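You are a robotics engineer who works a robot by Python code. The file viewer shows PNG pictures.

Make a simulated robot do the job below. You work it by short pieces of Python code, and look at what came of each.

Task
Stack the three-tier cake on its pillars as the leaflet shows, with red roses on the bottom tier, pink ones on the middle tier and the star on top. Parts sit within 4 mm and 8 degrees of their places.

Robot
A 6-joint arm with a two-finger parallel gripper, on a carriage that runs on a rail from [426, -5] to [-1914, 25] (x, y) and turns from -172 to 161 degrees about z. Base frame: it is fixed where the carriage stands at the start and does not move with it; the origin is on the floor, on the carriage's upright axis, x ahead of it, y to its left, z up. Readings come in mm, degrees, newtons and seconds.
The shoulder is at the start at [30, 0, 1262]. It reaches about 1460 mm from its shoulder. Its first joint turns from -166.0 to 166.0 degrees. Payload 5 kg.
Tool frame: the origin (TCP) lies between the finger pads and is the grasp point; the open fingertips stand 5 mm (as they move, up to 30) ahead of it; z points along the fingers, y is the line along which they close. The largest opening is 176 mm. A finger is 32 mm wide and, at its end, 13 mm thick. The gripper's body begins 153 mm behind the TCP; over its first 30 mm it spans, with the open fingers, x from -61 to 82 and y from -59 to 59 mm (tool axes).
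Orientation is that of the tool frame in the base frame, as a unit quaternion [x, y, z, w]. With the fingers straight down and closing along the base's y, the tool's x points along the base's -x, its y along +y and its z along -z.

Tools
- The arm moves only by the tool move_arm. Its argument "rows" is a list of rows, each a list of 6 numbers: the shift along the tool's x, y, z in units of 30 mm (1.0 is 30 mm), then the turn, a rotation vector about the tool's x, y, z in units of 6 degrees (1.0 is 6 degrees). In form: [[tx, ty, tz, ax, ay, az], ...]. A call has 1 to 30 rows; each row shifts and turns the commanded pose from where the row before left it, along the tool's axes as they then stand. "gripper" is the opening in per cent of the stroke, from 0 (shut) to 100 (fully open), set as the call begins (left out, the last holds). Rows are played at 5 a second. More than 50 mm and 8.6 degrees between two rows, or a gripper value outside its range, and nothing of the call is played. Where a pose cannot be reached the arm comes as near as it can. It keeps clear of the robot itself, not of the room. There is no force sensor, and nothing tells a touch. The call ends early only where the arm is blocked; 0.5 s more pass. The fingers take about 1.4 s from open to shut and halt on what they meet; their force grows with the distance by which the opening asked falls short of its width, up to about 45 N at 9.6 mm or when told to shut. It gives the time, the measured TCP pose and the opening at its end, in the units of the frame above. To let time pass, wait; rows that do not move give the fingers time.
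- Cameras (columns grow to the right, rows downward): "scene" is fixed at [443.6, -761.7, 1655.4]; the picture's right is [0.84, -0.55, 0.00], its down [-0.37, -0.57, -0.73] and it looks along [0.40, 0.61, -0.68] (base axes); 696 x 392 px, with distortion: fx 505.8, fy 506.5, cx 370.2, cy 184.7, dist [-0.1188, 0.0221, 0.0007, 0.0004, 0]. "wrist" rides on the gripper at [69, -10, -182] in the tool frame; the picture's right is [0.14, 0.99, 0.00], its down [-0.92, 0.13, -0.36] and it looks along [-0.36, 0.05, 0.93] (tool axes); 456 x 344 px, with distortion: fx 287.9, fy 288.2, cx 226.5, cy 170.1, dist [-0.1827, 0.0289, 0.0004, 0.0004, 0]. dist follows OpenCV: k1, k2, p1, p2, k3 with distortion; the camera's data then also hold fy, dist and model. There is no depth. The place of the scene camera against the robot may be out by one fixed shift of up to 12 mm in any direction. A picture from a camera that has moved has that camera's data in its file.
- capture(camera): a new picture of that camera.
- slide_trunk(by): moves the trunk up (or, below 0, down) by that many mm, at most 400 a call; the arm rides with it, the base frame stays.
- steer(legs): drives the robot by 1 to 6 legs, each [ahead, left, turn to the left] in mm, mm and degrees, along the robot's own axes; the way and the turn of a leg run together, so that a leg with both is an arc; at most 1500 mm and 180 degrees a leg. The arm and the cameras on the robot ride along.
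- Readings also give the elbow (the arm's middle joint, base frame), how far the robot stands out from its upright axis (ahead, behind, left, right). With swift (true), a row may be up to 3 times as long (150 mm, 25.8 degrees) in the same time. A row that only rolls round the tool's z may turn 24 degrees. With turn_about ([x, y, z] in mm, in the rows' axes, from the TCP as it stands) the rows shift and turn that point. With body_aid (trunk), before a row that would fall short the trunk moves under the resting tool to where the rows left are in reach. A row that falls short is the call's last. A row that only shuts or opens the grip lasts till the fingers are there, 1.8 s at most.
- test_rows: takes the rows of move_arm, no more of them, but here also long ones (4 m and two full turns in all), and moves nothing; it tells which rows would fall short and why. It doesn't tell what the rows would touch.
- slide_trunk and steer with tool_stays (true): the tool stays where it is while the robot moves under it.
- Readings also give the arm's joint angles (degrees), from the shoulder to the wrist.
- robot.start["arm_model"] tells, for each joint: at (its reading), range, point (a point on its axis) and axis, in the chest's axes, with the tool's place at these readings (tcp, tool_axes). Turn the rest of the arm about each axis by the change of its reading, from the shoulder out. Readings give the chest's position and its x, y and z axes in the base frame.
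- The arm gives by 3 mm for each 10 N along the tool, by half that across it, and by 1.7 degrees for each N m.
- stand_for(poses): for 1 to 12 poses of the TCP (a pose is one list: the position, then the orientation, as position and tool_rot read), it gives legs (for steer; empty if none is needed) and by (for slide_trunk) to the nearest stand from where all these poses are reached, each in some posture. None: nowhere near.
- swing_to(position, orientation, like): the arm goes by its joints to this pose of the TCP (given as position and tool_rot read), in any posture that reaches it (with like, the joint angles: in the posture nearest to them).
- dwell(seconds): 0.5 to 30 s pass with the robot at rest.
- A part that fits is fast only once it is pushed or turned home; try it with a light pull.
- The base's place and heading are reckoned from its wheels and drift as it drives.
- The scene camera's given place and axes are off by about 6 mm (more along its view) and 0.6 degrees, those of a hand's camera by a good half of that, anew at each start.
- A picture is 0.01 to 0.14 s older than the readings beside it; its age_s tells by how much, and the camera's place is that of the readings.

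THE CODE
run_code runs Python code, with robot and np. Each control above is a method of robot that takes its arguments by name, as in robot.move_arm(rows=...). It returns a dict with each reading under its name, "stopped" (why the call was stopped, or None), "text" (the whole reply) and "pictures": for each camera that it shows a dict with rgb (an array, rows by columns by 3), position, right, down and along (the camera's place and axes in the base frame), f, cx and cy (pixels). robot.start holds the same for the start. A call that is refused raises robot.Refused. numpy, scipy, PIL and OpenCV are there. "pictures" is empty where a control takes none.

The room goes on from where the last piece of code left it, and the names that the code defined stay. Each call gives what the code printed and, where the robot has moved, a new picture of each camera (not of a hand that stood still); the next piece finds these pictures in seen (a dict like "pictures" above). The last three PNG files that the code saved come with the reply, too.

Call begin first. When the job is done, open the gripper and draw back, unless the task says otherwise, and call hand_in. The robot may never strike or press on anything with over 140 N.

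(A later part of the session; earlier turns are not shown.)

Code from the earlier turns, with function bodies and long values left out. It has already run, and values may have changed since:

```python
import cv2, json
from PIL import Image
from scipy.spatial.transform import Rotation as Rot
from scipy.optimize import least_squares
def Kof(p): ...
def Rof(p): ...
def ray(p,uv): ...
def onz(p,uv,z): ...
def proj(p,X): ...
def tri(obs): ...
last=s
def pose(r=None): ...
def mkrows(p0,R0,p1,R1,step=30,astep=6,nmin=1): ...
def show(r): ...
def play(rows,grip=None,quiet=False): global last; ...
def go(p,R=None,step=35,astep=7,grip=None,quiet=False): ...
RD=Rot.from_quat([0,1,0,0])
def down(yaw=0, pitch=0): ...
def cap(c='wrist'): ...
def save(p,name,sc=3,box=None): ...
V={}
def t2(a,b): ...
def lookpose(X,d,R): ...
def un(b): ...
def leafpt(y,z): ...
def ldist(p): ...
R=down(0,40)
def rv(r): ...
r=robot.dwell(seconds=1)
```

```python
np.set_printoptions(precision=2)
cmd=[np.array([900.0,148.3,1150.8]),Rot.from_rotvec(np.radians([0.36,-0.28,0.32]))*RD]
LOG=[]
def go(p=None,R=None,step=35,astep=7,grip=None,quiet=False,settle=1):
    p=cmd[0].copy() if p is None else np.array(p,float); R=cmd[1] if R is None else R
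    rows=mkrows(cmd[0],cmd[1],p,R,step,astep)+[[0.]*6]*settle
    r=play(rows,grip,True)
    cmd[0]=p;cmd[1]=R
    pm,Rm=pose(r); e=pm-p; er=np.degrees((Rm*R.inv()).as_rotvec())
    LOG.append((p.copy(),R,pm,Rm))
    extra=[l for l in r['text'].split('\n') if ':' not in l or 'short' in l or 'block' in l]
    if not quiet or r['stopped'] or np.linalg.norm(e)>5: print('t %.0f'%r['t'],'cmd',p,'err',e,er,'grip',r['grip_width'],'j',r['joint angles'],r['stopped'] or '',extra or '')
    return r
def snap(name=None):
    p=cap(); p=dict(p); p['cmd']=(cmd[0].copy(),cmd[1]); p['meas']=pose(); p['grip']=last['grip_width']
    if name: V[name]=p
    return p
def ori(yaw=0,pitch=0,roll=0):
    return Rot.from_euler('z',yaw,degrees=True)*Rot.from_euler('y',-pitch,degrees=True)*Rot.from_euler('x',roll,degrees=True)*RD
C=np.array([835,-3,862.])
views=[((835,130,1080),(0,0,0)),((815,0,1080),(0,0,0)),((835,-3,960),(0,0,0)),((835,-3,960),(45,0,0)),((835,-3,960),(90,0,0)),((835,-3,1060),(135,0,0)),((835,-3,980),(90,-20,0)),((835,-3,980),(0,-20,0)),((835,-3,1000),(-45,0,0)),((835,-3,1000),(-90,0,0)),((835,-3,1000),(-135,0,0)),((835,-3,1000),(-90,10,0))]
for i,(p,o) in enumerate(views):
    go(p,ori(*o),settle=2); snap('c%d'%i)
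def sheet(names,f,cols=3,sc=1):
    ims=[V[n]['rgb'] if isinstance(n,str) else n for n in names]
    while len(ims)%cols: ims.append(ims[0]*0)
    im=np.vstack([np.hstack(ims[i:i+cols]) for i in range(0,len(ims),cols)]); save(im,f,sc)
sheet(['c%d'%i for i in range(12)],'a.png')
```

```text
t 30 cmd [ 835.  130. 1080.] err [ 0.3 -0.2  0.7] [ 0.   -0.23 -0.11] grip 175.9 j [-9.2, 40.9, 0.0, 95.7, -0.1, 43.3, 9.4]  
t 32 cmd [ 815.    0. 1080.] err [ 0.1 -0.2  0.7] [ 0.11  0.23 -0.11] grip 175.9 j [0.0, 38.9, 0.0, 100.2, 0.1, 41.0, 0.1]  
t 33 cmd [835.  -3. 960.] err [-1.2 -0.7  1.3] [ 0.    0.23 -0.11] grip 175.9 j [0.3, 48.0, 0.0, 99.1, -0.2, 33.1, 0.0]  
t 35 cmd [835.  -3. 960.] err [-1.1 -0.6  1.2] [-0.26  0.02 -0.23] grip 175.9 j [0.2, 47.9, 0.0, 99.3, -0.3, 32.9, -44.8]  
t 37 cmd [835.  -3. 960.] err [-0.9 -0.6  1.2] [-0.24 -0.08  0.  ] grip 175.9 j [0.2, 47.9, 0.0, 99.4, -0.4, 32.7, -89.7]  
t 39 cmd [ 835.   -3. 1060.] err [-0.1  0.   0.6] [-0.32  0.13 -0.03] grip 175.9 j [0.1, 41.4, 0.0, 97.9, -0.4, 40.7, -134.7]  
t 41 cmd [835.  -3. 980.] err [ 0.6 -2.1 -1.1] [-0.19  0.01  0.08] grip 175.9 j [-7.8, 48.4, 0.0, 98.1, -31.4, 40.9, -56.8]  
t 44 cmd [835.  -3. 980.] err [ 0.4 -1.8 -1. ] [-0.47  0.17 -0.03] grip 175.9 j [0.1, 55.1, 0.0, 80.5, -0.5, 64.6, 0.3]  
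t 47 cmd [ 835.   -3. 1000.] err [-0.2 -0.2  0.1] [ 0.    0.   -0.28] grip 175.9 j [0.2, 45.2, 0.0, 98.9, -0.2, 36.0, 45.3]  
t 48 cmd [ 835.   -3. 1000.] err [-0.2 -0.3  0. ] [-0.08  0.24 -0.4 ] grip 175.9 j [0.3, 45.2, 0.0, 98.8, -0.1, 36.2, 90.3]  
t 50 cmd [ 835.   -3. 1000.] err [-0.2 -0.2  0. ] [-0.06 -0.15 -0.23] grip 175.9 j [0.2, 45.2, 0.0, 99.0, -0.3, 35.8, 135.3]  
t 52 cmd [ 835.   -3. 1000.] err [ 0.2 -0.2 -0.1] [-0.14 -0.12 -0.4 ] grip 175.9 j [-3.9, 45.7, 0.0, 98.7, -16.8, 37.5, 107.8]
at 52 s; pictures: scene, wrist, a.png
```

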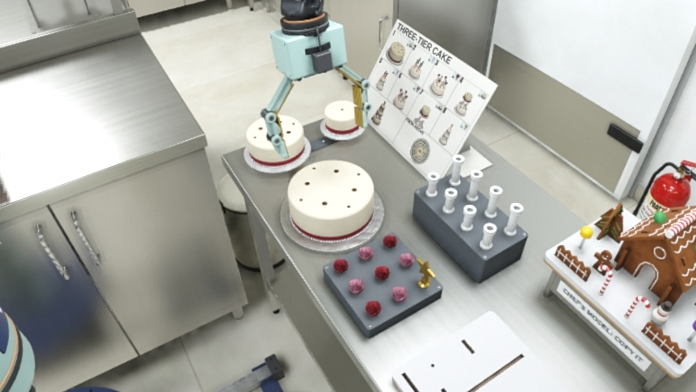

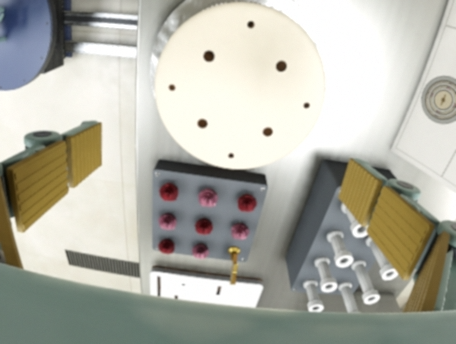

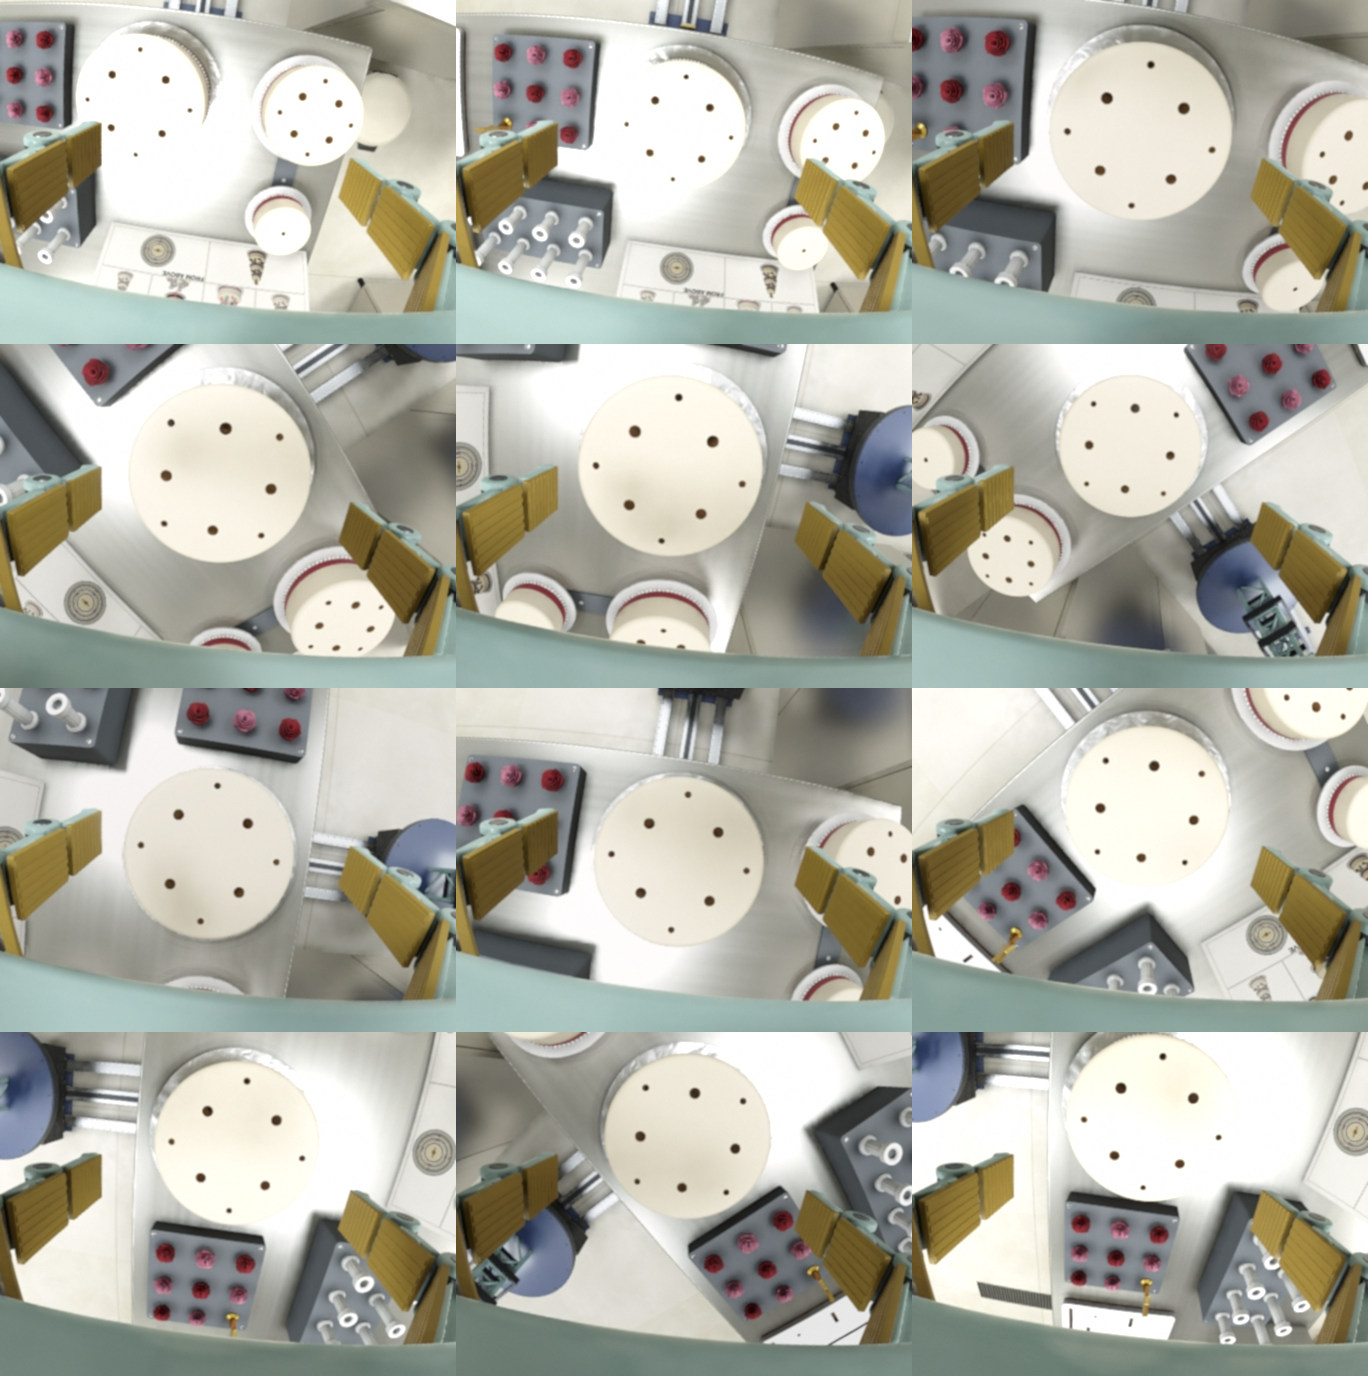

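```python
from scipy import ndimage as ndi
def blobs(p,minA=4,maxA=400,ch=2):
    im=p['rgb'].astype(float); g=im[...,ch]
    bg=ndi.grey_closing(g,size=(21,21)); d=(bg-g)/np.maximum(bg,1)
    lab,n=ndi.label((d>0.35)&(bg>130)); out=[]
    for i,sl in enumerate(ndi.find_objects(lab)):
        m=lab==i+1; A=m.sum()
        if A<minA or A>maxA: continue
        m2=ndi.binary_dilation(m,iterations=2); ring=ndi.binary_dilation(m2,iterations=2)&~m2
        if g[ring].std()>14: continue
        b=np.median(g[ring]); lo=np.percentile(g[m],15)
        w=np.clip((b-g)/(b-lo),0,1); w=np.clip((w-0.15)/0.6,0,1)*m2
        yy,xx=np.nonzero(w); ww=w[yy,xx]
        out.append((np.sum(xx*ww)/ww.sum(),np.sum(yy*ww)/ww.sum(),ww.sum()))
    return np.array(out).reshape(-1,3)
# nominal hand-eye from the pictures' own data
hs=[];rs=[]
for i in range(12):
    p=V['c%d'%i];pm,Rm=p['meas']; hs.append(Rm.inv().apply(p['position']-pm)); rs.append(Rm.inv()*Rot.from_matrix(Rof(p)))
HP0=np.mean(hs,0);HR0=Rot.concatenate(rs).mean();print(HP0,np.std(hs,0),HR0.as_matrix().T)
def model(c,z,r1,r2,yaw=0):
    a=np.radians(yaw+np.array([45,135,225,315,0,90,180,270.])); r=np.array([r1]*4+[r2]*4)
    return np.c_[c[0]+r*np.cos(a),c[1]+r*np.sin(a),np.full(8,z)]
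obs={}
for i in range(12):
    p=V['c%d'%i];B=blobs(p); 
    if i in(2,4): print(np.array([list(onz(p,b[:2],862))+[b[2]] for b in B]))
```

```text
[  68.75   -9.35 -183.13] [0.91 0.77 0.68] [[ 0.14  0.99  0.  ]
 [-0.92  0.13 -0.36]
 [-0.36  0.05  0.93]]
[[ 766.14   -2.42  862.     39.1 ]
 [ 807.33 -145.89  862.    214.62]
 [ 803.13  -40.15  862.    102.7 ]
 [ 802.73   35.76  862.    103.04]
 [ 841.33  -76.78  862.     32.15]
 [ 799.83  228.56  862.     62.96]
 [ 840.54   72.78  862.     32.55]
 [ 826.49  201.16  862.     23.92]
 [ 879.04  -39.76  862.     79.  ]
 [ 878.69   36.11  862.     78.67]
 [ 854.08  227.55  862.     55.46]
 [ 855.69  281.03  862.     36.  ]
 [ 881.63  254.25  862.     17.9 ]
 [ 915.74   -1.64  862.     25.41]
 [ 911.34  311.49  862.     27.59]
 [1020.12  242.2   862.     11.85]
 [1047.39   33.78  862.     32.76]
 [1049.72   22.16  862.     11.36]]
[[ 849.16  -79.96  862.     40.85]
 [ 886.83  -43.02  862.    108.83]
 [ 810.99  -43.45  862.    103.4 ]
 [ 923.39   -4.82  862.     31.83]
 [1088.67   13.03  862.     17.35]
 [1035.     20.65  862.     87.38]
 [ 773.94   -5.64  862.     33.2 ]
 [ 886.32   32.71  862.     84.87]
 [ 810.56   32.41  862.     84.33]
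 [ 848.29   69.26  862.     25.13]
 [ 832.41  198.25  862.     16.63]]
at 52 s; pictures: none, as the robot has not moved
```

```python
HP=HP0.copy();HR=HR0
def campose(p,tp=None,HP_=None,HR_=None):
    pm,Rm=tp if tp is not None else p['meas']
    q=dict(p); R=(Rm*(HR if HR_ is None else HR_)).as_matrix()
    q['position']=pm+Rm.apply(HP if HP_ is None else HP_); q['right'],q['down'],q['along']=R.T; return q
P0=np.vstack([model((845,-2),862,53.7,75),model((826,255),868,38,54)])
def match(p,P,tol=14):
    B=blobs(p); uv=proj(p,P); out=[]
    if len(B)==0: return out
    for k in range(len(P)):
        d=np.linalg.norm(B[:,:2]-uv[k],axis=1);j=d.argmin()
        if d[j]<tol and np.linalg.norm(uv-B[j,:2],axis=1).argmin()==k: out.append((k,B[j,:2]))
    return out
names=['c%d'%i for i in range(12)]
OB={n:match(campose(V[n]),P0,10) for n in names}
print({n:len(o) for n,o in OB.items()})
def bundle(names,OB,P0,src='meas',sp=0.8,sr=0.13,verbose=True):
    N=len(P0)
    def unpack(x):
        return HP0+x[:3],Rot.from_rotvec(np.radians(x[3:6]))*HR0,x[6:6+3*N].reshape(N,3),x[6+3*N:].reshape(-1,6)
    def res(x):
        hp,hr,P,D=unpack(x); r=[x[:3]/4,x[3:6]/0.5,((P-P0)/50).ravel()]
        for n,d in zip(names,D):
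            pm,Rm=V[n][src]; q=campose(V[n],(pm+d[:3],Rot.from_rotvec(np.radians(d[3:]))*Rm),hp,hr)
            ks=[k for k,_ in OB[n]]
            r+=[((proj(q,P[ks])-np.array([u for _,u in OB[n]]))/0.15).ravel(),d[:3]/sp,d[3:]/sr]
        return np.concatenate(r)
    x0=np.r_[np.zeros(6),P0.ravel(),np.zeros(6*len(names))]
    so=least_squares(res,x0,loss='soft_l1',f_scale=2)
    hp,hr,P,D=unpack(so.x); cov=np.linalg.inv(so.jac.T@so.jac)
    if verbose: print('cost',so.cost,len(so.fun),'HE',so.x[:6],'sd',np.sqrt(np.diag(cov))[:9]);print(P);print(D)
    return hp,hr,P,D
hp,hr,P,D=bundle(names,OB,P0)
hp2,hr2,P2,D2=bundle(names,OB,P0,'cmd')
```

```text
{'c0': 16, 'c1': 14, 'c2': 13, 'c3': 16, 'c4': 9, 'c5': 15, 'c6': 8, 'c7': 12, 'c8': 12, 'c9': 8, 'c10': 8, 'c11': 8}
cost 65.7063014289705 404 HE [-2.51  1.58 -1.57  0.08 -0.15 -0.48] sd [0.6  0.54 1.91 0.08 0.08 0.26 0.43 0.42 2.03]
[[886.13  40.67 851.42]
 [807.19  39.64 851.38]
 [808.24 -39.33 851.37]
 [887.2  -38.26 851.38]
 [924.95   1.74 851.65]
 [846.16  78.43 851.46]
 [769.41  -0.33 851.43]
 [848.24 -77.03 851.54]
 [857.66 288.12 858.54]
 [802.39 289.11 858.32]
 [801.73 234.08 858.19]
 [856.7  233.31 858.36]
 [884.45 260.6  858.48]
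 [830.23 316.2  858.33]
 [774.71 261.87 858.37]
 [828.94 206.25 858.39]]
[[ 0.22  0.25 -0.11  0.03  0.02 -0.02]
 [ 0.15  0.43 -0.52 -0.   -0.03 -0.01]
 [ 0.23 -0.38 -1.05 -0.04  0.01  0.  ]
 [ 0.35 -0.38 -0.62  0.02  0.01  0.1 ]
 [ 0.51 -0.41 -0.67 -0.   -0.02 -0.11]
 [ 0.28 -0.35 -0.78  0.02 -0.06  0.  ]
 [-0.59  1.01  1.28  0.05  0.01 -0.02]
 [-0.4   0.92  1.19  0.02  0.06 -0.01]
 [-0.41 -0.4   0.36 -0.04  0.01  0.05]
 [-0.03 -0.09  0.42  0.02 -0.01 -0.05]
 [-0.24 -0.31  0.48 -0.06  0.01  0.01]
 [-0.11 -0.08  0.24  0.01  0.    0.07]]
cost 67.81627941178567 404 HE [-3.04  1.94 -1.06  0.05 -0.03 -0.13] sd [0.59 0.58 1.81 0.08 0.08 0.31 0.47 0.44 1.89]
[[886.39  41.32 851.47]
 [807.67  40.55 851.59]
 [808.45 -38.16 851.43]
 [887.18 -37.39 851.31]
 [924.98   2.37 851.57]
 [846.65  79.1  851.63]
 [769.9    0.84 851.62]
 [848.19 -75.88 851.47]
 [858.85 288.05 859.25]
 [803.77 289.24 859.02]
 [802.92 234.44 858.67]
 [857.71 233.46 858.86]
 [885.42 260.49 859.11]
 [831.6  316.08 859.14]
 [776.08 262.23 858.94]
 [829.95 206.61 858.79]]
[[ 2.01  0.36  0.28  0.06 -0.14  0.02]
 [ 0.24  0.89 -0.28  0.18 -0.    0.02]
 [-0.75 -0.36 -0.04  0.07  0.08  0.04]
 [-0.31 -0.29  0.21 -0.02 -0.01  0.04]
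 [ 0.07 -0.26  0.24  0.01 -0.03  0.03]
 [-0.09  0.02 -0.83 -0.03 -0.    0.12]
 [-0.04 -0.1   0.02 -0.01 -0.01  0.18]
 [ 0.1  -0.25 -0.1  -0.21  0.03  0.09]
 [-0.2  -0.01  0.14 -0.02 -0.01 -0.06]
 [-0.56  0.    0.1   0.03  0.05 -0.25]
 [-0.11  0.05  0.25 -0.03 -0.   -0.05]
 [ 0.3   0.03 -0.04  0.01 -0.04 -0.13]]
at 52 s; pictures: none, as the robot has not moved
```

```python
views=[((835,-3,1000),(-60,0,0)),((835,-3,1250),(0,0,0)),((835,150,1250),(0,0,0)),((830,260,1100),(0,0,0)),((830,260,940),(0,0,0)),((1010,260,960),(0,0,0)),((950,200,1000),(45,0,0)),((850,130,960),(90,0,0)),((850,-60,940),(90,20,0)),((850,50,940),(0,0,-30)),((850,0,930),(0,-40,0)),((850,0,900),(0,0,0)),((830,0,940),(0,15,0)),((830,-150,1050),(0,0,0)),((820,-240,900),(0,0,0)),((1050,-230,1000),(0,0,0))]
for i,(p,o) in enumerate(views):
    if i==15: go([900,-240,1020],ori(),quiet=True)
    go(p,ori(*o),settle=2); snap('d%d'%i)
sheet(['d%d'%i for i in range(16)],'a.png',4)
```

```text
t 54 cmd [ 835.   -3. 1000.] err [-0.1 -0.9  0.2] [-0.37 -0.18 -0.41] grip 175.9 j [0.1, 45.2, 0.0, 99.0, -0.7, 35.8, 60.7]  
t 56 cmd [ 835.   -3. 1250.] err [1.9 0.2 0.2] [-0.34 -0.11  0.11] grip 175.9 j [0.1, 31.7, 0.0, 89.9, -0.3, 58.2, 0.0]  
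t 58 cmd [ 835.  150. 1250.] err [0.8 0.  0. ] [-0.57  0.23 -0.23] grip 175.9 j [-10.8, 33.1, 0.0, 87.3, -0.5, 59.8, 11.3]  
t 60 cmd [ 830.  260. 1100.] err [ 0.7 -1.5 -0.1] [-0.46  0.23 -0.23] grip 175.9 j [-18.0, 41.8, 0.0, 90.7, -0.5, 47.8, 18.6]  
t 61 cmd [830. 260. 940.] err [ 1.  -1.9 -0.3] [-0.23  0.   -0.23] grip 175.9 j [-18.0, 51.4, 0.0, 93.7, -0.5, 35.1, 18.6]  
t 63 cmd [1010.  260.  960.] err [ 1.2 -2.  -2.7] [-0.34  0.46 -0.23] grip 175.9 j [-14.8, 63.5, 0.0, 59.9, -0.2, 57.2, 15.1]  
t 65 cmd [ 950.  200. 1000.] err [ 1.  -1.8 -1.1] [-0.04  0.11 -0.33] grip 175.9 j [-12.1, 54.5, 0.0, 75.9, -0.1, 49.8, -32.4]  
t 67 cmd [850. 130. 960.] err [ 0.8 -2.7 -0.4] [-0.08 -0.08 -0.16] grip 175.9 j [-8.9, 49.4, 0.0, 95.4, -0.3, 35.2, -80.8]  
t 69 cmd [850. -60. 940.] err [-1.4 -1.3  1.6] [-0.38  0.16 -0.46] grip 175.9 j [11.9, 52.3, 0.0, 94.4, 29.7, 41.4, -125.3]  
t 73 cmd [850.  50. 940.] err [ 0.  -1.5  0.8] [-0.49  0.19 -0.17] grip 175.9 j [-14.8, 54.9, 0.0, 92.3, -40.3, 49.2, 46.3]  
t 75 cmd [850.   0. 930.] err [ 0.3 -2.1  0.7] [-0.08 -0.12 -0.22] grip 175.9 j [0.1, 71.0, 0.0, 55.7, 0.0, 93.2, 0.0]  
t 77 cmd [850.   0. 900.] err [ 0.  -1.9  1.2] [-0.11  0.   -0.23] grip 175.9 j [0.0, 52.9, 0.0, 97.0, -0.5, 30.1, 0.6]  
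t 78 cmd [830.   0. 940.] err [-0.8 -2.   1.2] [-0.08  0.18 -0.24] grip 175.9 j [-0.1, 45.9, 0.0, 112.3, -2.6, 7.0, 2.8]  
t 80 cmd [ 830. -150. 1050.] err [-2.  -1.   0.2] [-0.11  0.   -0.34] grip 175.9 j [10.7, 42.5, 0.0, 96.9, -0.2, 40.6, -10.2]  
t 82 cmd [ 820. -240.  900.] err [-1.  -1.7  0.9] [-0.11  0.11 -0.34] grip 175.9 j [17.0, 53.1, 0.0, 96.3, -0.1, 30.7, -16.6]  
t 85 cmd [1050. -230. 1000.] err [-2.4 -2.1  1. ] [-0.23  0.23 -0.34] grip 175.9 j [12.8, 64.3, 0.0, 52.3, -0.3, 63.7, -12.3]
at 85 s; pictures: scene, wrist, a.png
```

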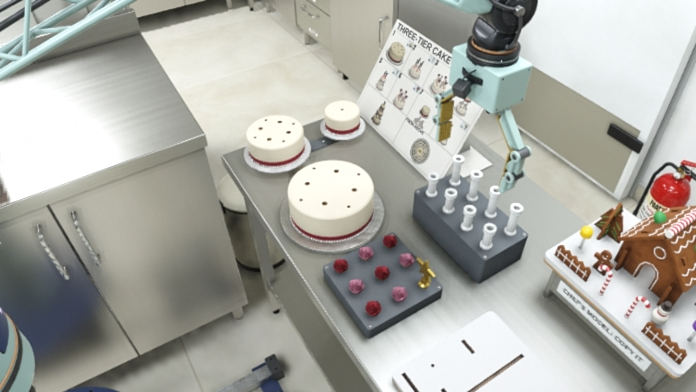

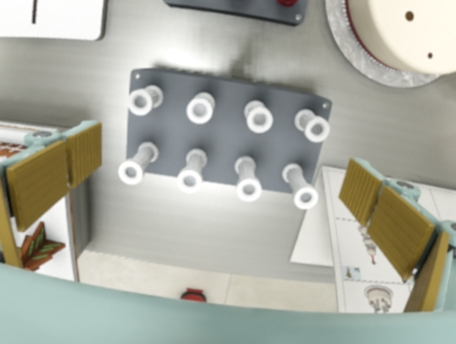

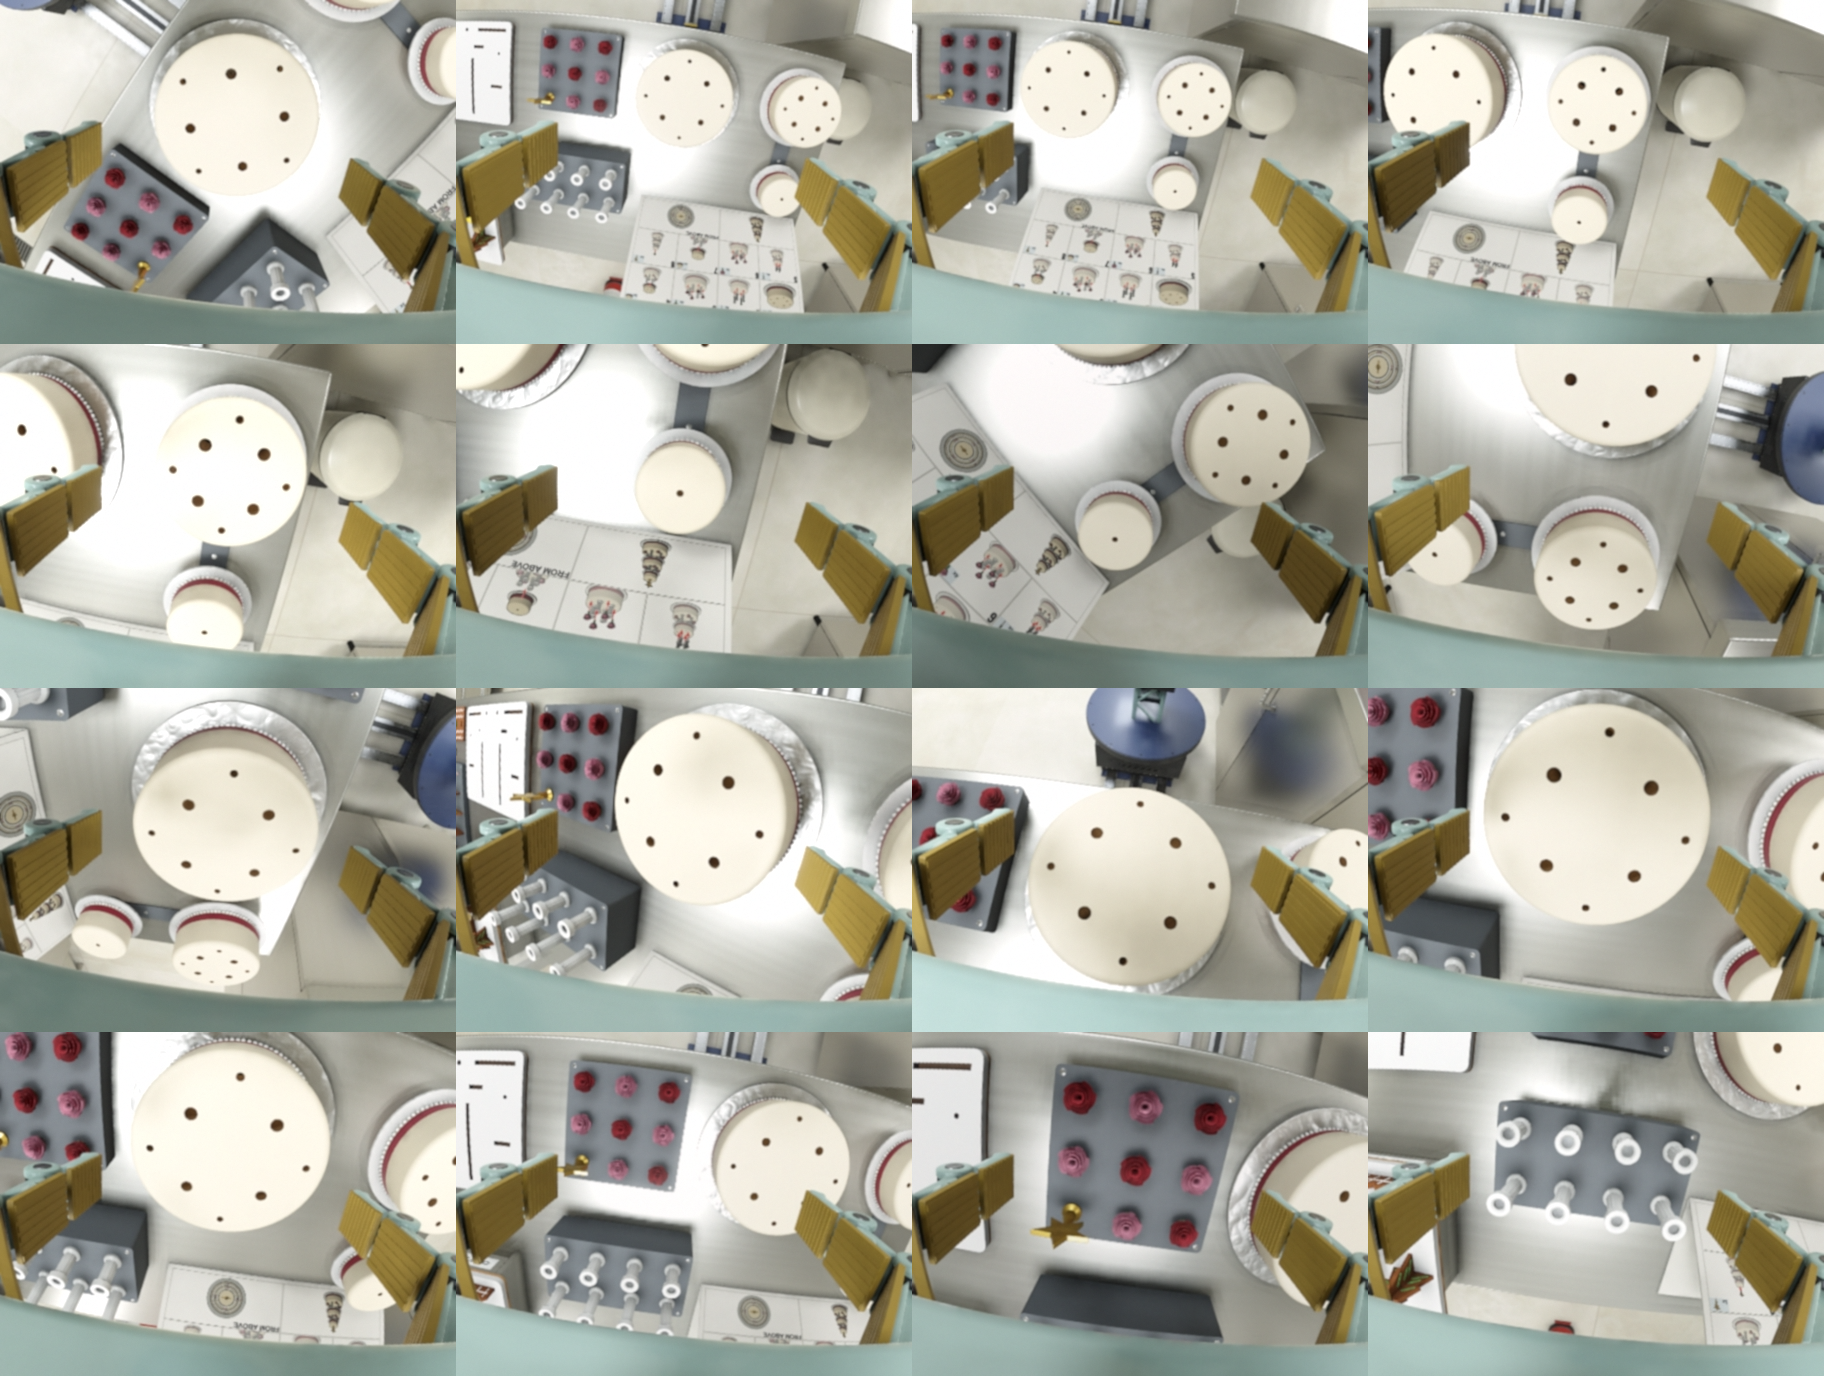

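```python
HP,HR=hp,hr
P0=np.vstack([P,[1020,262,858]])
X,e=tri([(campose(V['d5']),(224,149)),(campose(V['d6']),(203,195)),(campose(V['d3']),(211,222))]);print(X,e);P0[16]=X
names=['c%d'%i for i in range(12)]+['d%d'%i for i in range(16)]
OB={n:match(campose(V[n]),P0,6) for n in names}
print({n:len(o) for n,o in OB.items()})
names=[n for n in names if len(OB[n])>=1]
hp,hr,P,D=bundle(names,OB,P0)
print(np.linalg.norm(P[0]-P[2])/2,np.linalg.norm(P[4]-P[6])/2,np.linalg.norm(P[8]-P[10])/2,np.linalg.norm(P[12]-P[14])/2)
```

```text
[1033.98  259.38  848.03] [0.51 0.43 0.61]
{'c0': 17, 'c1': 15, 'c2': 14, 'c3': 16, 'c4': 9, 'c5': 16, 'c6': 8, 'c7': 12, 'c8': 12, 'c9': 8, 'c10': 8, 'c11': 8, 'd0': 8, 'd1': 16, 'd2': 16, 'd3': 15, 'd4': 10, 'd5': 3, 'd6': 9, 'd7': 13, 'd8': 13, 'd9': 9, 'd10': 10, 'd11': 10, 'd12': 13, 'd13': 8, 'd14': 1, 'd15': 2}
cost 230.51885511918255 823 HE [-2.33  1.43 -2.2   0.07 -0.13 -0.54] sd [0.34 0.33 0.84 0.05 0.05 0.08 0.23 0.24 0.82]
[[ 886.37   40.56  850.75]
 [ 807.1    39.48  850.79]
 [ 808.2   -39.76  850.79]
 [ 887.44  -38.68  850.8 ]
 [ 925.3     1.48  850.97]
 [ 846.2    78.44  850.8 ]
 [ 769.25   -0.66  850.89]
 [ 848.35  -77.6   850.93]
 [ 857.61  288.88  857.8 ]
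 [ 802.31  289.59  857.8 ]
 [ 801.69  234.26  857.9 ]
 [ 856.88  233.64  857.83]
 [ 884.7   260.99  857.79]
 [ 830.22  316.67  857.95]
 [ 774.52  262.24  857.95]
 [ 828.93  206.53  857.95]
 [1034.44  259.02  848.08]]
[[ 0.45  0.42 -0.15  0.    0.05 -0.07]
 [ 0.05  0.16 -0.47 -0.01 -0.08 -0.05]
 [ 0.39 -0.57 -1.22 -0.1   0.05 -0.07]
 [ 0.46 -0.62 -0.79 -0.01  0.03  0.04]
 [ 0.56 -0.69 -0.83 -0.   -0.02 -0.16]
 [ 0.04 -0.56 -0.59  0.01 -0.14 -0.04]
 [-0.51  0.76  1.19  0.04  0.   -0.05]
 [-0.34  0.69  1.04 -0.04  0.05 -0.04]
 [-0.29 -0.57  0.25 -0.1   0.02 -0.01]
 [-0.   -0.37  0.41  0.01 -0.01 -0.08]
 [-0.23 -0.57  0.48 -0.08  0.01 -0.02]
 [-0.06 -0.35  0.23 -0.01  0.    0.04]
 [-0.27 -0.41 -0.13 -0.03  0.02  0.17]
 [-0.53  0.38  0.18  0.06  0.07 -0.07]
 [ 0.51  0.58  0.21  0.08 -0.08 -0.03]
 [ 0.72  0.43 -0.17  0.02 -0.05 -0.01]
 [-1.19 -0.41  0.2  -0.07  0.16  0.  ]
 [-0.83 -0.35  2.4   0.28  0.03  0.18]
 [ 0.07 -0.49  0.42 -0.    0.05 -0.04]
 [ 0.24  0.53 -0.13 -0.04  0.03  0.05]
 [ 1.06  0.03 -0.5  -0.    0.    0.08]
 [-0.08  0.46  0.59  0.29 -0.07  0.04]
 [-0.15  0.46 -0.69 -0.01 -0.    0.12]
 [-0.08  0.13 -0.71 -0.05 -0.03  0.06]
 [ 0.35  0.7  -0.56 -0.15 -0.04 -0.05]
 [ 0.35  0.01  0.14 -0.06 -0.05  0.03]
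 [-0.8   0.75  0.45  0.06  0.02  0.07]
 [-0.   -0.46 -0.32 -0.06 -0.02  0.03]]
56.03903914574228 78.03418907591026 39.0823852360568 55.09330052515628
at 85 s; pictures: none, as the robot has not moved
```

```python
HP,HR=hp,hr
BIG=P[:8].copy();MID=P[8:16].copy();SMALL=P[16].copy()
V['pil0']=V['d15']
go([1000,-230,1050],ori())
for g in (80,55,30,18,8,0):
    play([[0]*6]*3,g,True); play([[0]*6]*2,None,True); p=snap('g%d'%g); print(g,last['grip_width'])
sheet(['g80','g55','g30'],'a.png',3,1.3)
sheet([V[n]['rgb'][60:320,130:330] for n in ['g30','g18','g8','g0']],'b.png',4,2)
```

```text
t 86 cmd [1000. -230. 1050.] err [-1.7 -2.4  2.7] [-0.34 -0.11 -0.23] grip 175.9 j [13.4, 56.4, 0.0, 64.0, -0.3, 59.4, -13.0]  
80 141.1
55 96.4
30 52.9
18 32.0
8 13.9
0 0.1
at 97 s; pictures: scene, wrist, a.png, b.png
```

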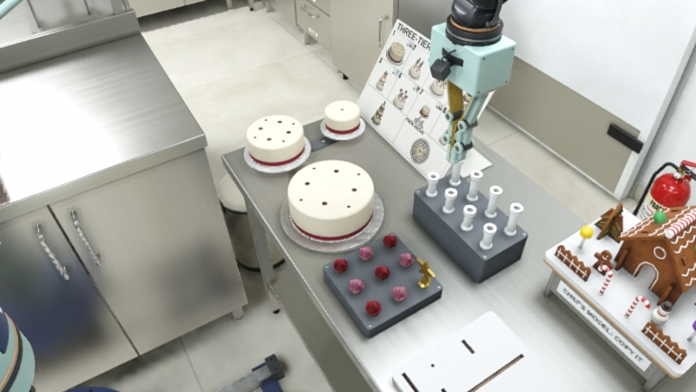

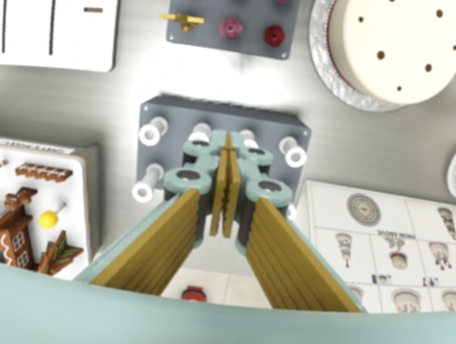

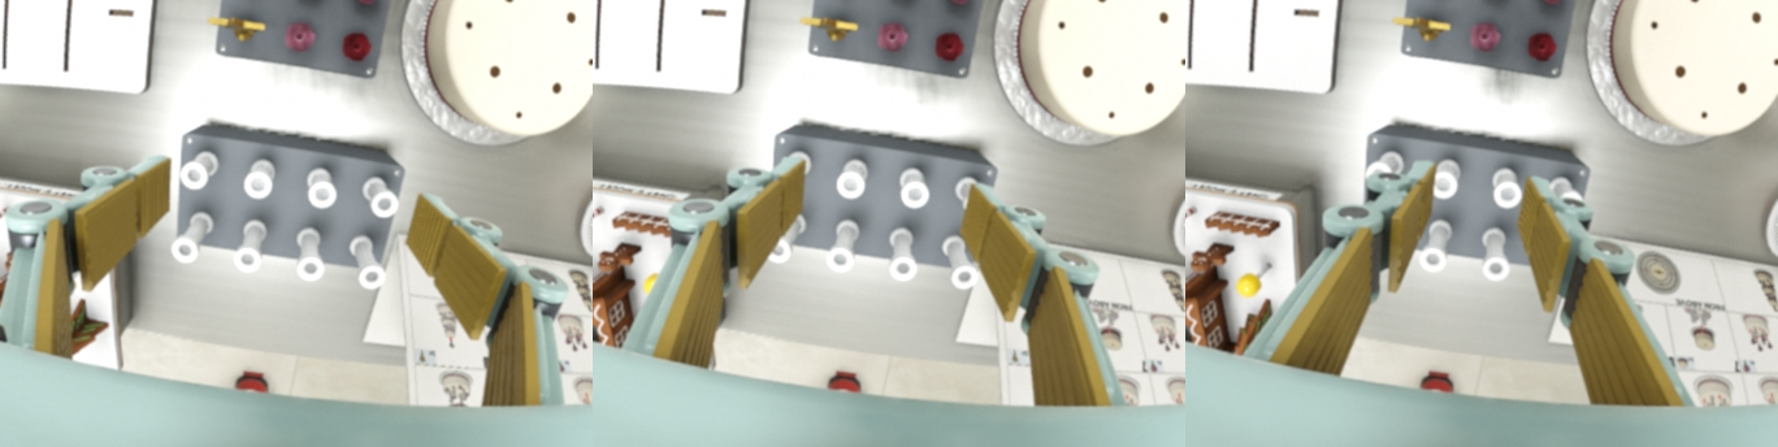

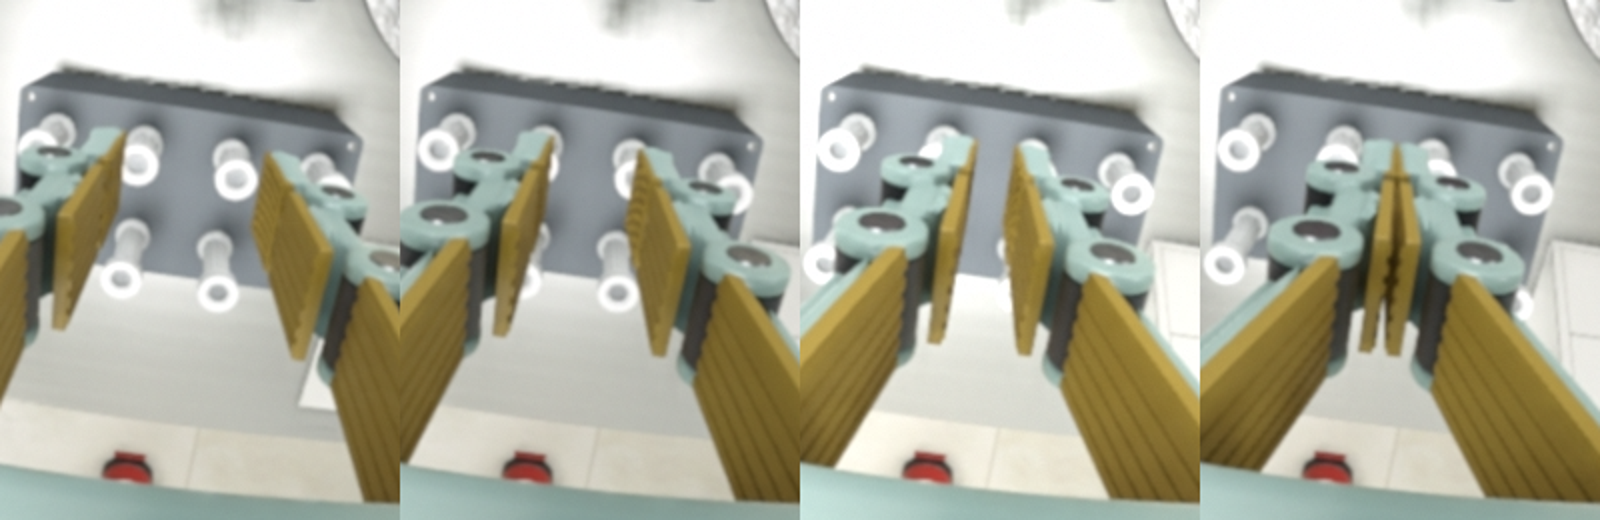

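```python
def grid(p,box,sc,f=None,step=10,marks=None):
    im=p['rgb'] if isinstance(p,dict) else p
    x0,y0,x1,y1=[int(v) for v in box]
    M=np.array([[sc,0,-x0*sc],[0,sc,-y0*sc]],float)   # out = (u-x0)*sc exactly
    o=cv2.warpAffine(im,M,((x1-x0)*sc,(y1-y0)*sc),flags=cv2.INTER_CUBIC)
    if step:
        for x in range(-(-x0//step)*step,x1,step):
            cv2.line(o,((x-x0)*sc,0),((x-x0)*sc,6),(255,0,0),1); cv2.putText(o,str(x),((x-x0)*sc-10,18),0,0.35,(255,0,0),1)
        for y in range(-(-y0//step)*step,y1,step):
            cv2.line(o,(0,(y-y0)*sc),(6,(y-y0)*sc),(255,0,0),1); cv2.putText(o,str(y),(8,(y-y0)*sc+4),0,0.35,(255,0,0),1)
    if marks is not None:
        for m,col in marks:
            for u in np.atleast_2d(m):
                cv2.circle(o,(int(round((u[0]-x0)*sc*16)),int(round((u[1]-y0)*sc*16))),24,col,-1,cv2.LINE_AA,4)
    if f: Image.fromarray(o).save(f)
    return o
def toolcam(p): return campose(p,(np.zeros(3),Rot.identity()))
def padpts(w,zt): return np.array([[x,s*w/2,z] for s in(-1,1) for x in(-16,16) for z in (zt,)])
o=[]
for n,w in [('d15',176),('g80',141),('g55',96.4)]:
    q=toolcam(V[n]); o.append(grid(q,(0,110,456,290),3,step=20,marks=[(proj(q,padpts(w,z)),c) for z,c in[(5,(255,0,0)),(15,(0,255,0)),(30,(0,0,255))]]))
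Image.fromarray(np.vstack(o)).save('a.png')
o=[]
for n,w in [('g30',52.9),('g18',32),('g8',13.9)]:
    q=toolcam(V[n]); o.append(grid(q,(150,110,300,260),4,step=20,marks=[(proj(q,padpts(w,z)),c) for z,c in[(5,(255,0,0)),(15,(0,255,0)),(30,(0,0,255))]]))
Image.fromarray(np.hstack(o)).save('b.png')
```

```text
at 97 s; pictures: a.png, b.png
```

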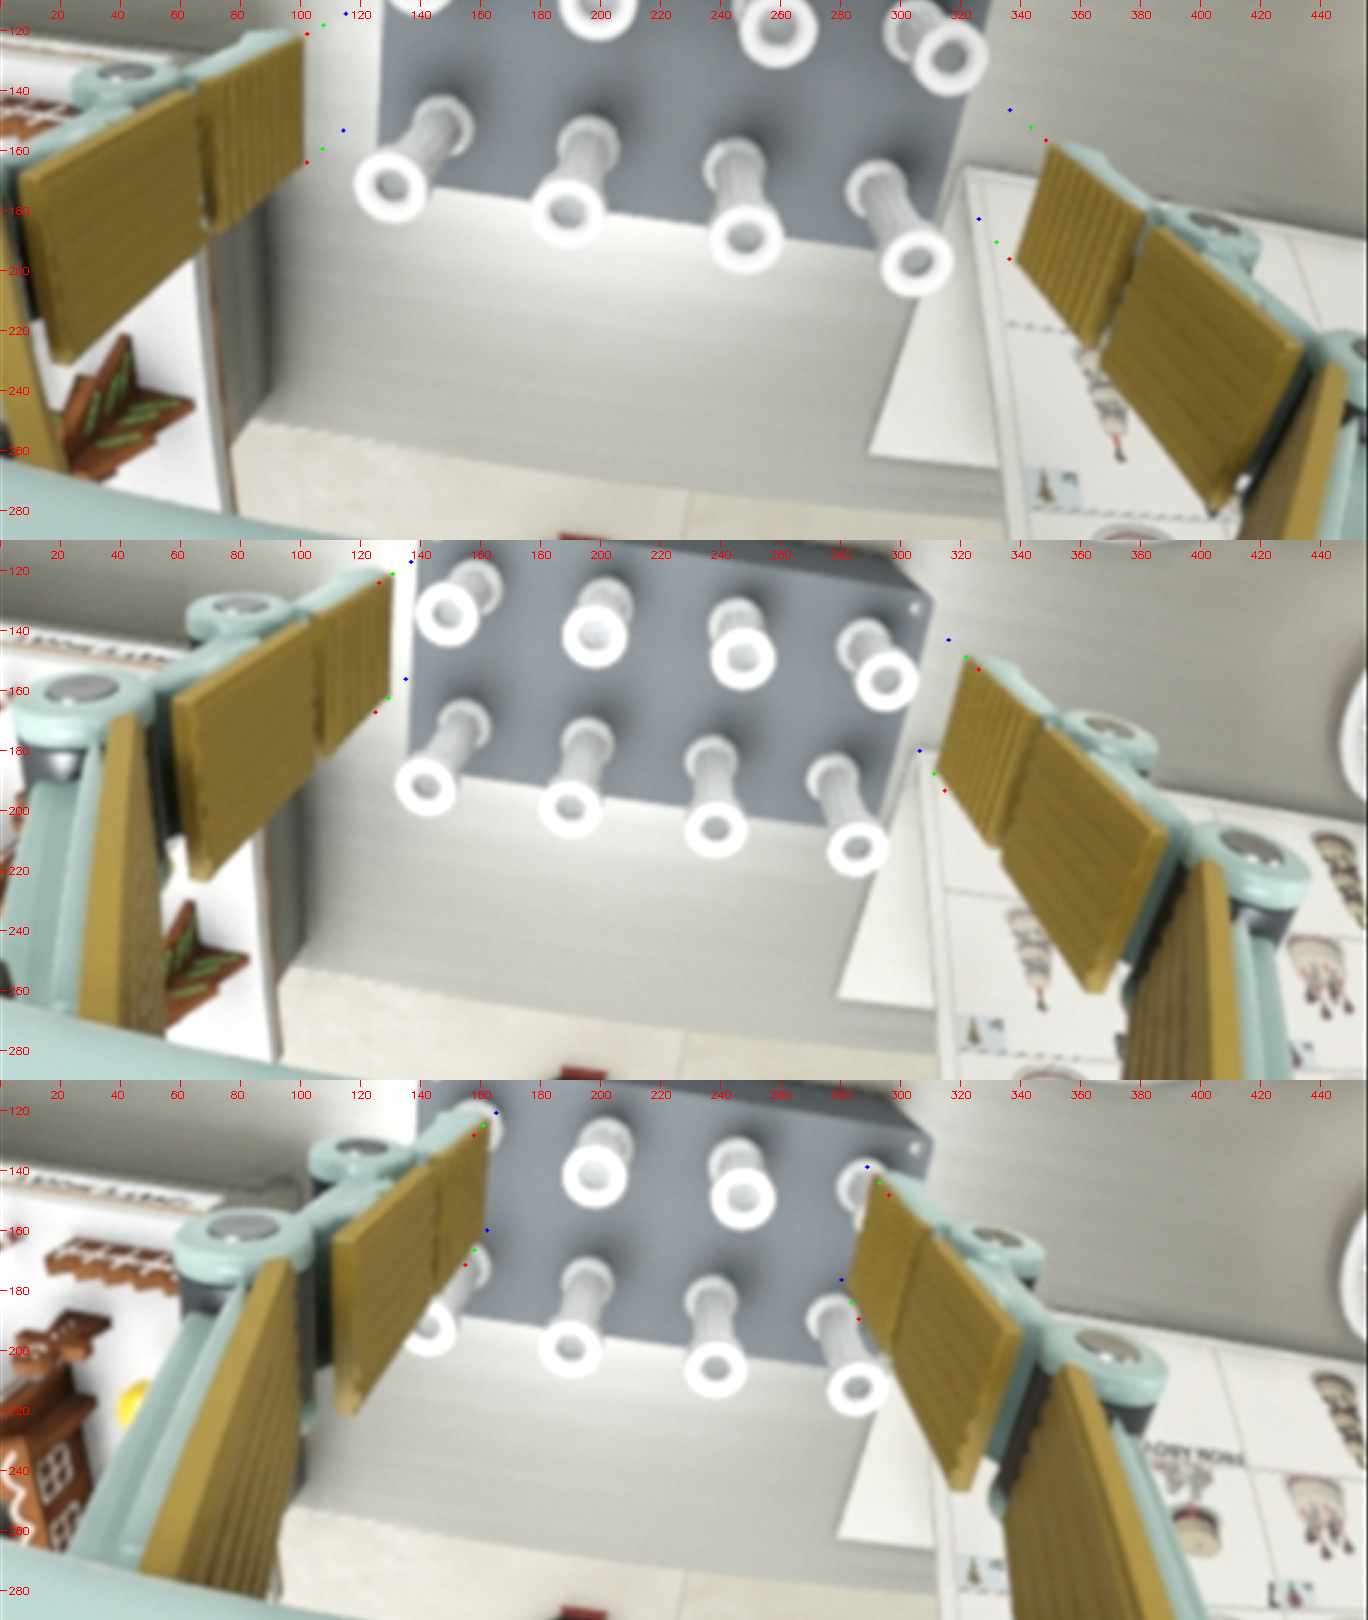

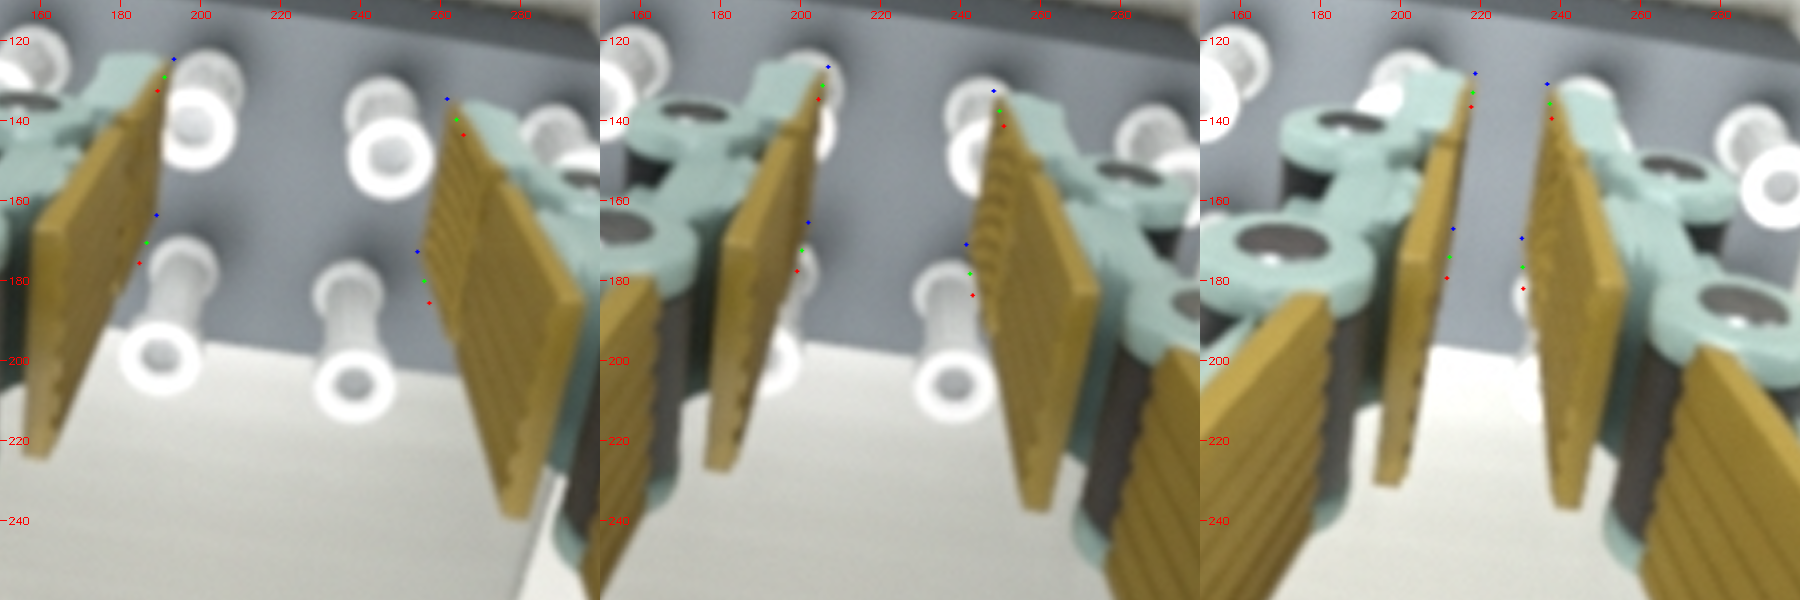

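```python
def resync(n=4):
    # move my record of the commanded pose toward the mean of the last readings
    L=LOG[-n:]
    dr=np.mean([(Rm*R.inv()).as_rotvec() for p,R,pm,Rm in L],0)
    dp=np.mean([pm-p for p,R,pm,Rm in L],0)
    cmd[0]=cmd[0]+dp; cmd[1]=Rot.from_rotvec(dr)*cmd[1]; LOG.clear(); print('resync',dp,np.degrees(dr))
resync(4)
go(None,None,grip=100)
views=[((1080,-230,975),(0,0,0)),((1120,-230,975),(0,-15,0)),((1040,-230,975),(0,20,0)),((1050,-220,985),(-60,0,0)),((980,-230,1000),(0,0,0)),((830,-240,900),(0,0,0)),((870,-240,900),(0,-20,0)),((810,-240,900),(-70,0,0)),((780,-240,900),(-30,0,0))]
for i,(p,o) in enumerate(views):
    if i==5: go([830,-240,1000],ori(),quiet=True)
    go(p,ori(*o),settle=2); snap('e%d'%i)
sheet(['e%d'%i for i in range(9)],'a.png',3,1.3)
```

```text
resync [-1.9  -1.92  2.  ] [-0.26  0.09 -0.32]
t 99 cmd [ 998.1  -231.93 1052.  ] err [ 0.3  -0.47  0.8 ] [-0.09 -0.2   0.09] grip 175.8 j [13.4, 56.4, 0.0, 63.9, -0.3, 59.5, -13.0]  
t 100 cmd [1080. -230.  975.] err [ 0.8  1.8 -0.6] [0.   0.11 0.11] grip 175.8 j [12.3, 69.5, 0.0, 43.2, 0.0, 67.3, -12.4]  
t 101 cmd [1120. -230.  975.] err [-23.   -0.4  -2. ] [ 0.13 -9.5   0.1 ] grip 175.8 j [11.8, 82.2, 0.0, 13.4, -1.1, 89.8, -11.9]  ['out of reach, approached as far as the arm can: row 2 (row 2: the arm is stretched; short by 12.0 mm and 4.0 degrees)']
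t 104 cmd [1040. -230.  975.] err [-23.7  -0.8 -13.8] [-0.02 -9.32  0.11] grip 175.8 j [15.7, 53.5, 0.0, 91.6, 50.0, 10.1, -63.5]  
t 107 cmd [1050. -220.  985.] err [-25.3   0.1 -11.8] [ 0.1  -9.46 -0.07] grip 175.8 j [13.2, 58.0, 0.0, 71.8, 3.3, 41.0, 44.5]  
t 109 cmd [ 980. -230. 1000.] err [-28.    0.  -23.8] [ 0.23 -9.52  0.34] grip 175.8 j [14.9, 52.9, 0.0, 84.3, 4.8, 33.8, -18.9]  
t 111 cmd [ 830. -240. 1000.] err [-24.8   0.3 -50. ] [ 0.11 -9.64  0.  ] grip 175.8 j [18.5, 46.6, 0.0, 106.1, 9.9, 18.6, -27.7]  
t 112 cmd [ 830. -240.  900.] err [ -8.7   0.2 -47.1] [ 0.  -9.4  0. ] grip 175.8 j [18.0, 54.8, 0.0, 103.1, 12.7, 13.5, -30.2]  
t 113 cmd [ 870. -240.  900.] err [-10.1   0.  -40.4] [ 0.13 -9.45  0.09] grip 175.8 j [15.1, 62.1, 0.0, 79.3, -3.5, 48.8, -12.7]  
t 116 cmd [ 810. -240.  900.] err [ -8.4  -0.3 -49.5] [ 0.04 -9.55 -0.06] grip 175.8 j [18.6, 54.3, 0.0, 105.9, 16.5, 11.3, 35.3]  
t 118 cmd [ 780. -240.  900.] err [ -8.1  -0.5 -54.5] [-0.08 -9.6   0.  ] grip 175.8 j [19.2, 53.6, 0.0, 109.7, 21.3, 8.3, -10.0]
at 118 s; pictures: scene, wrist, a.png
```

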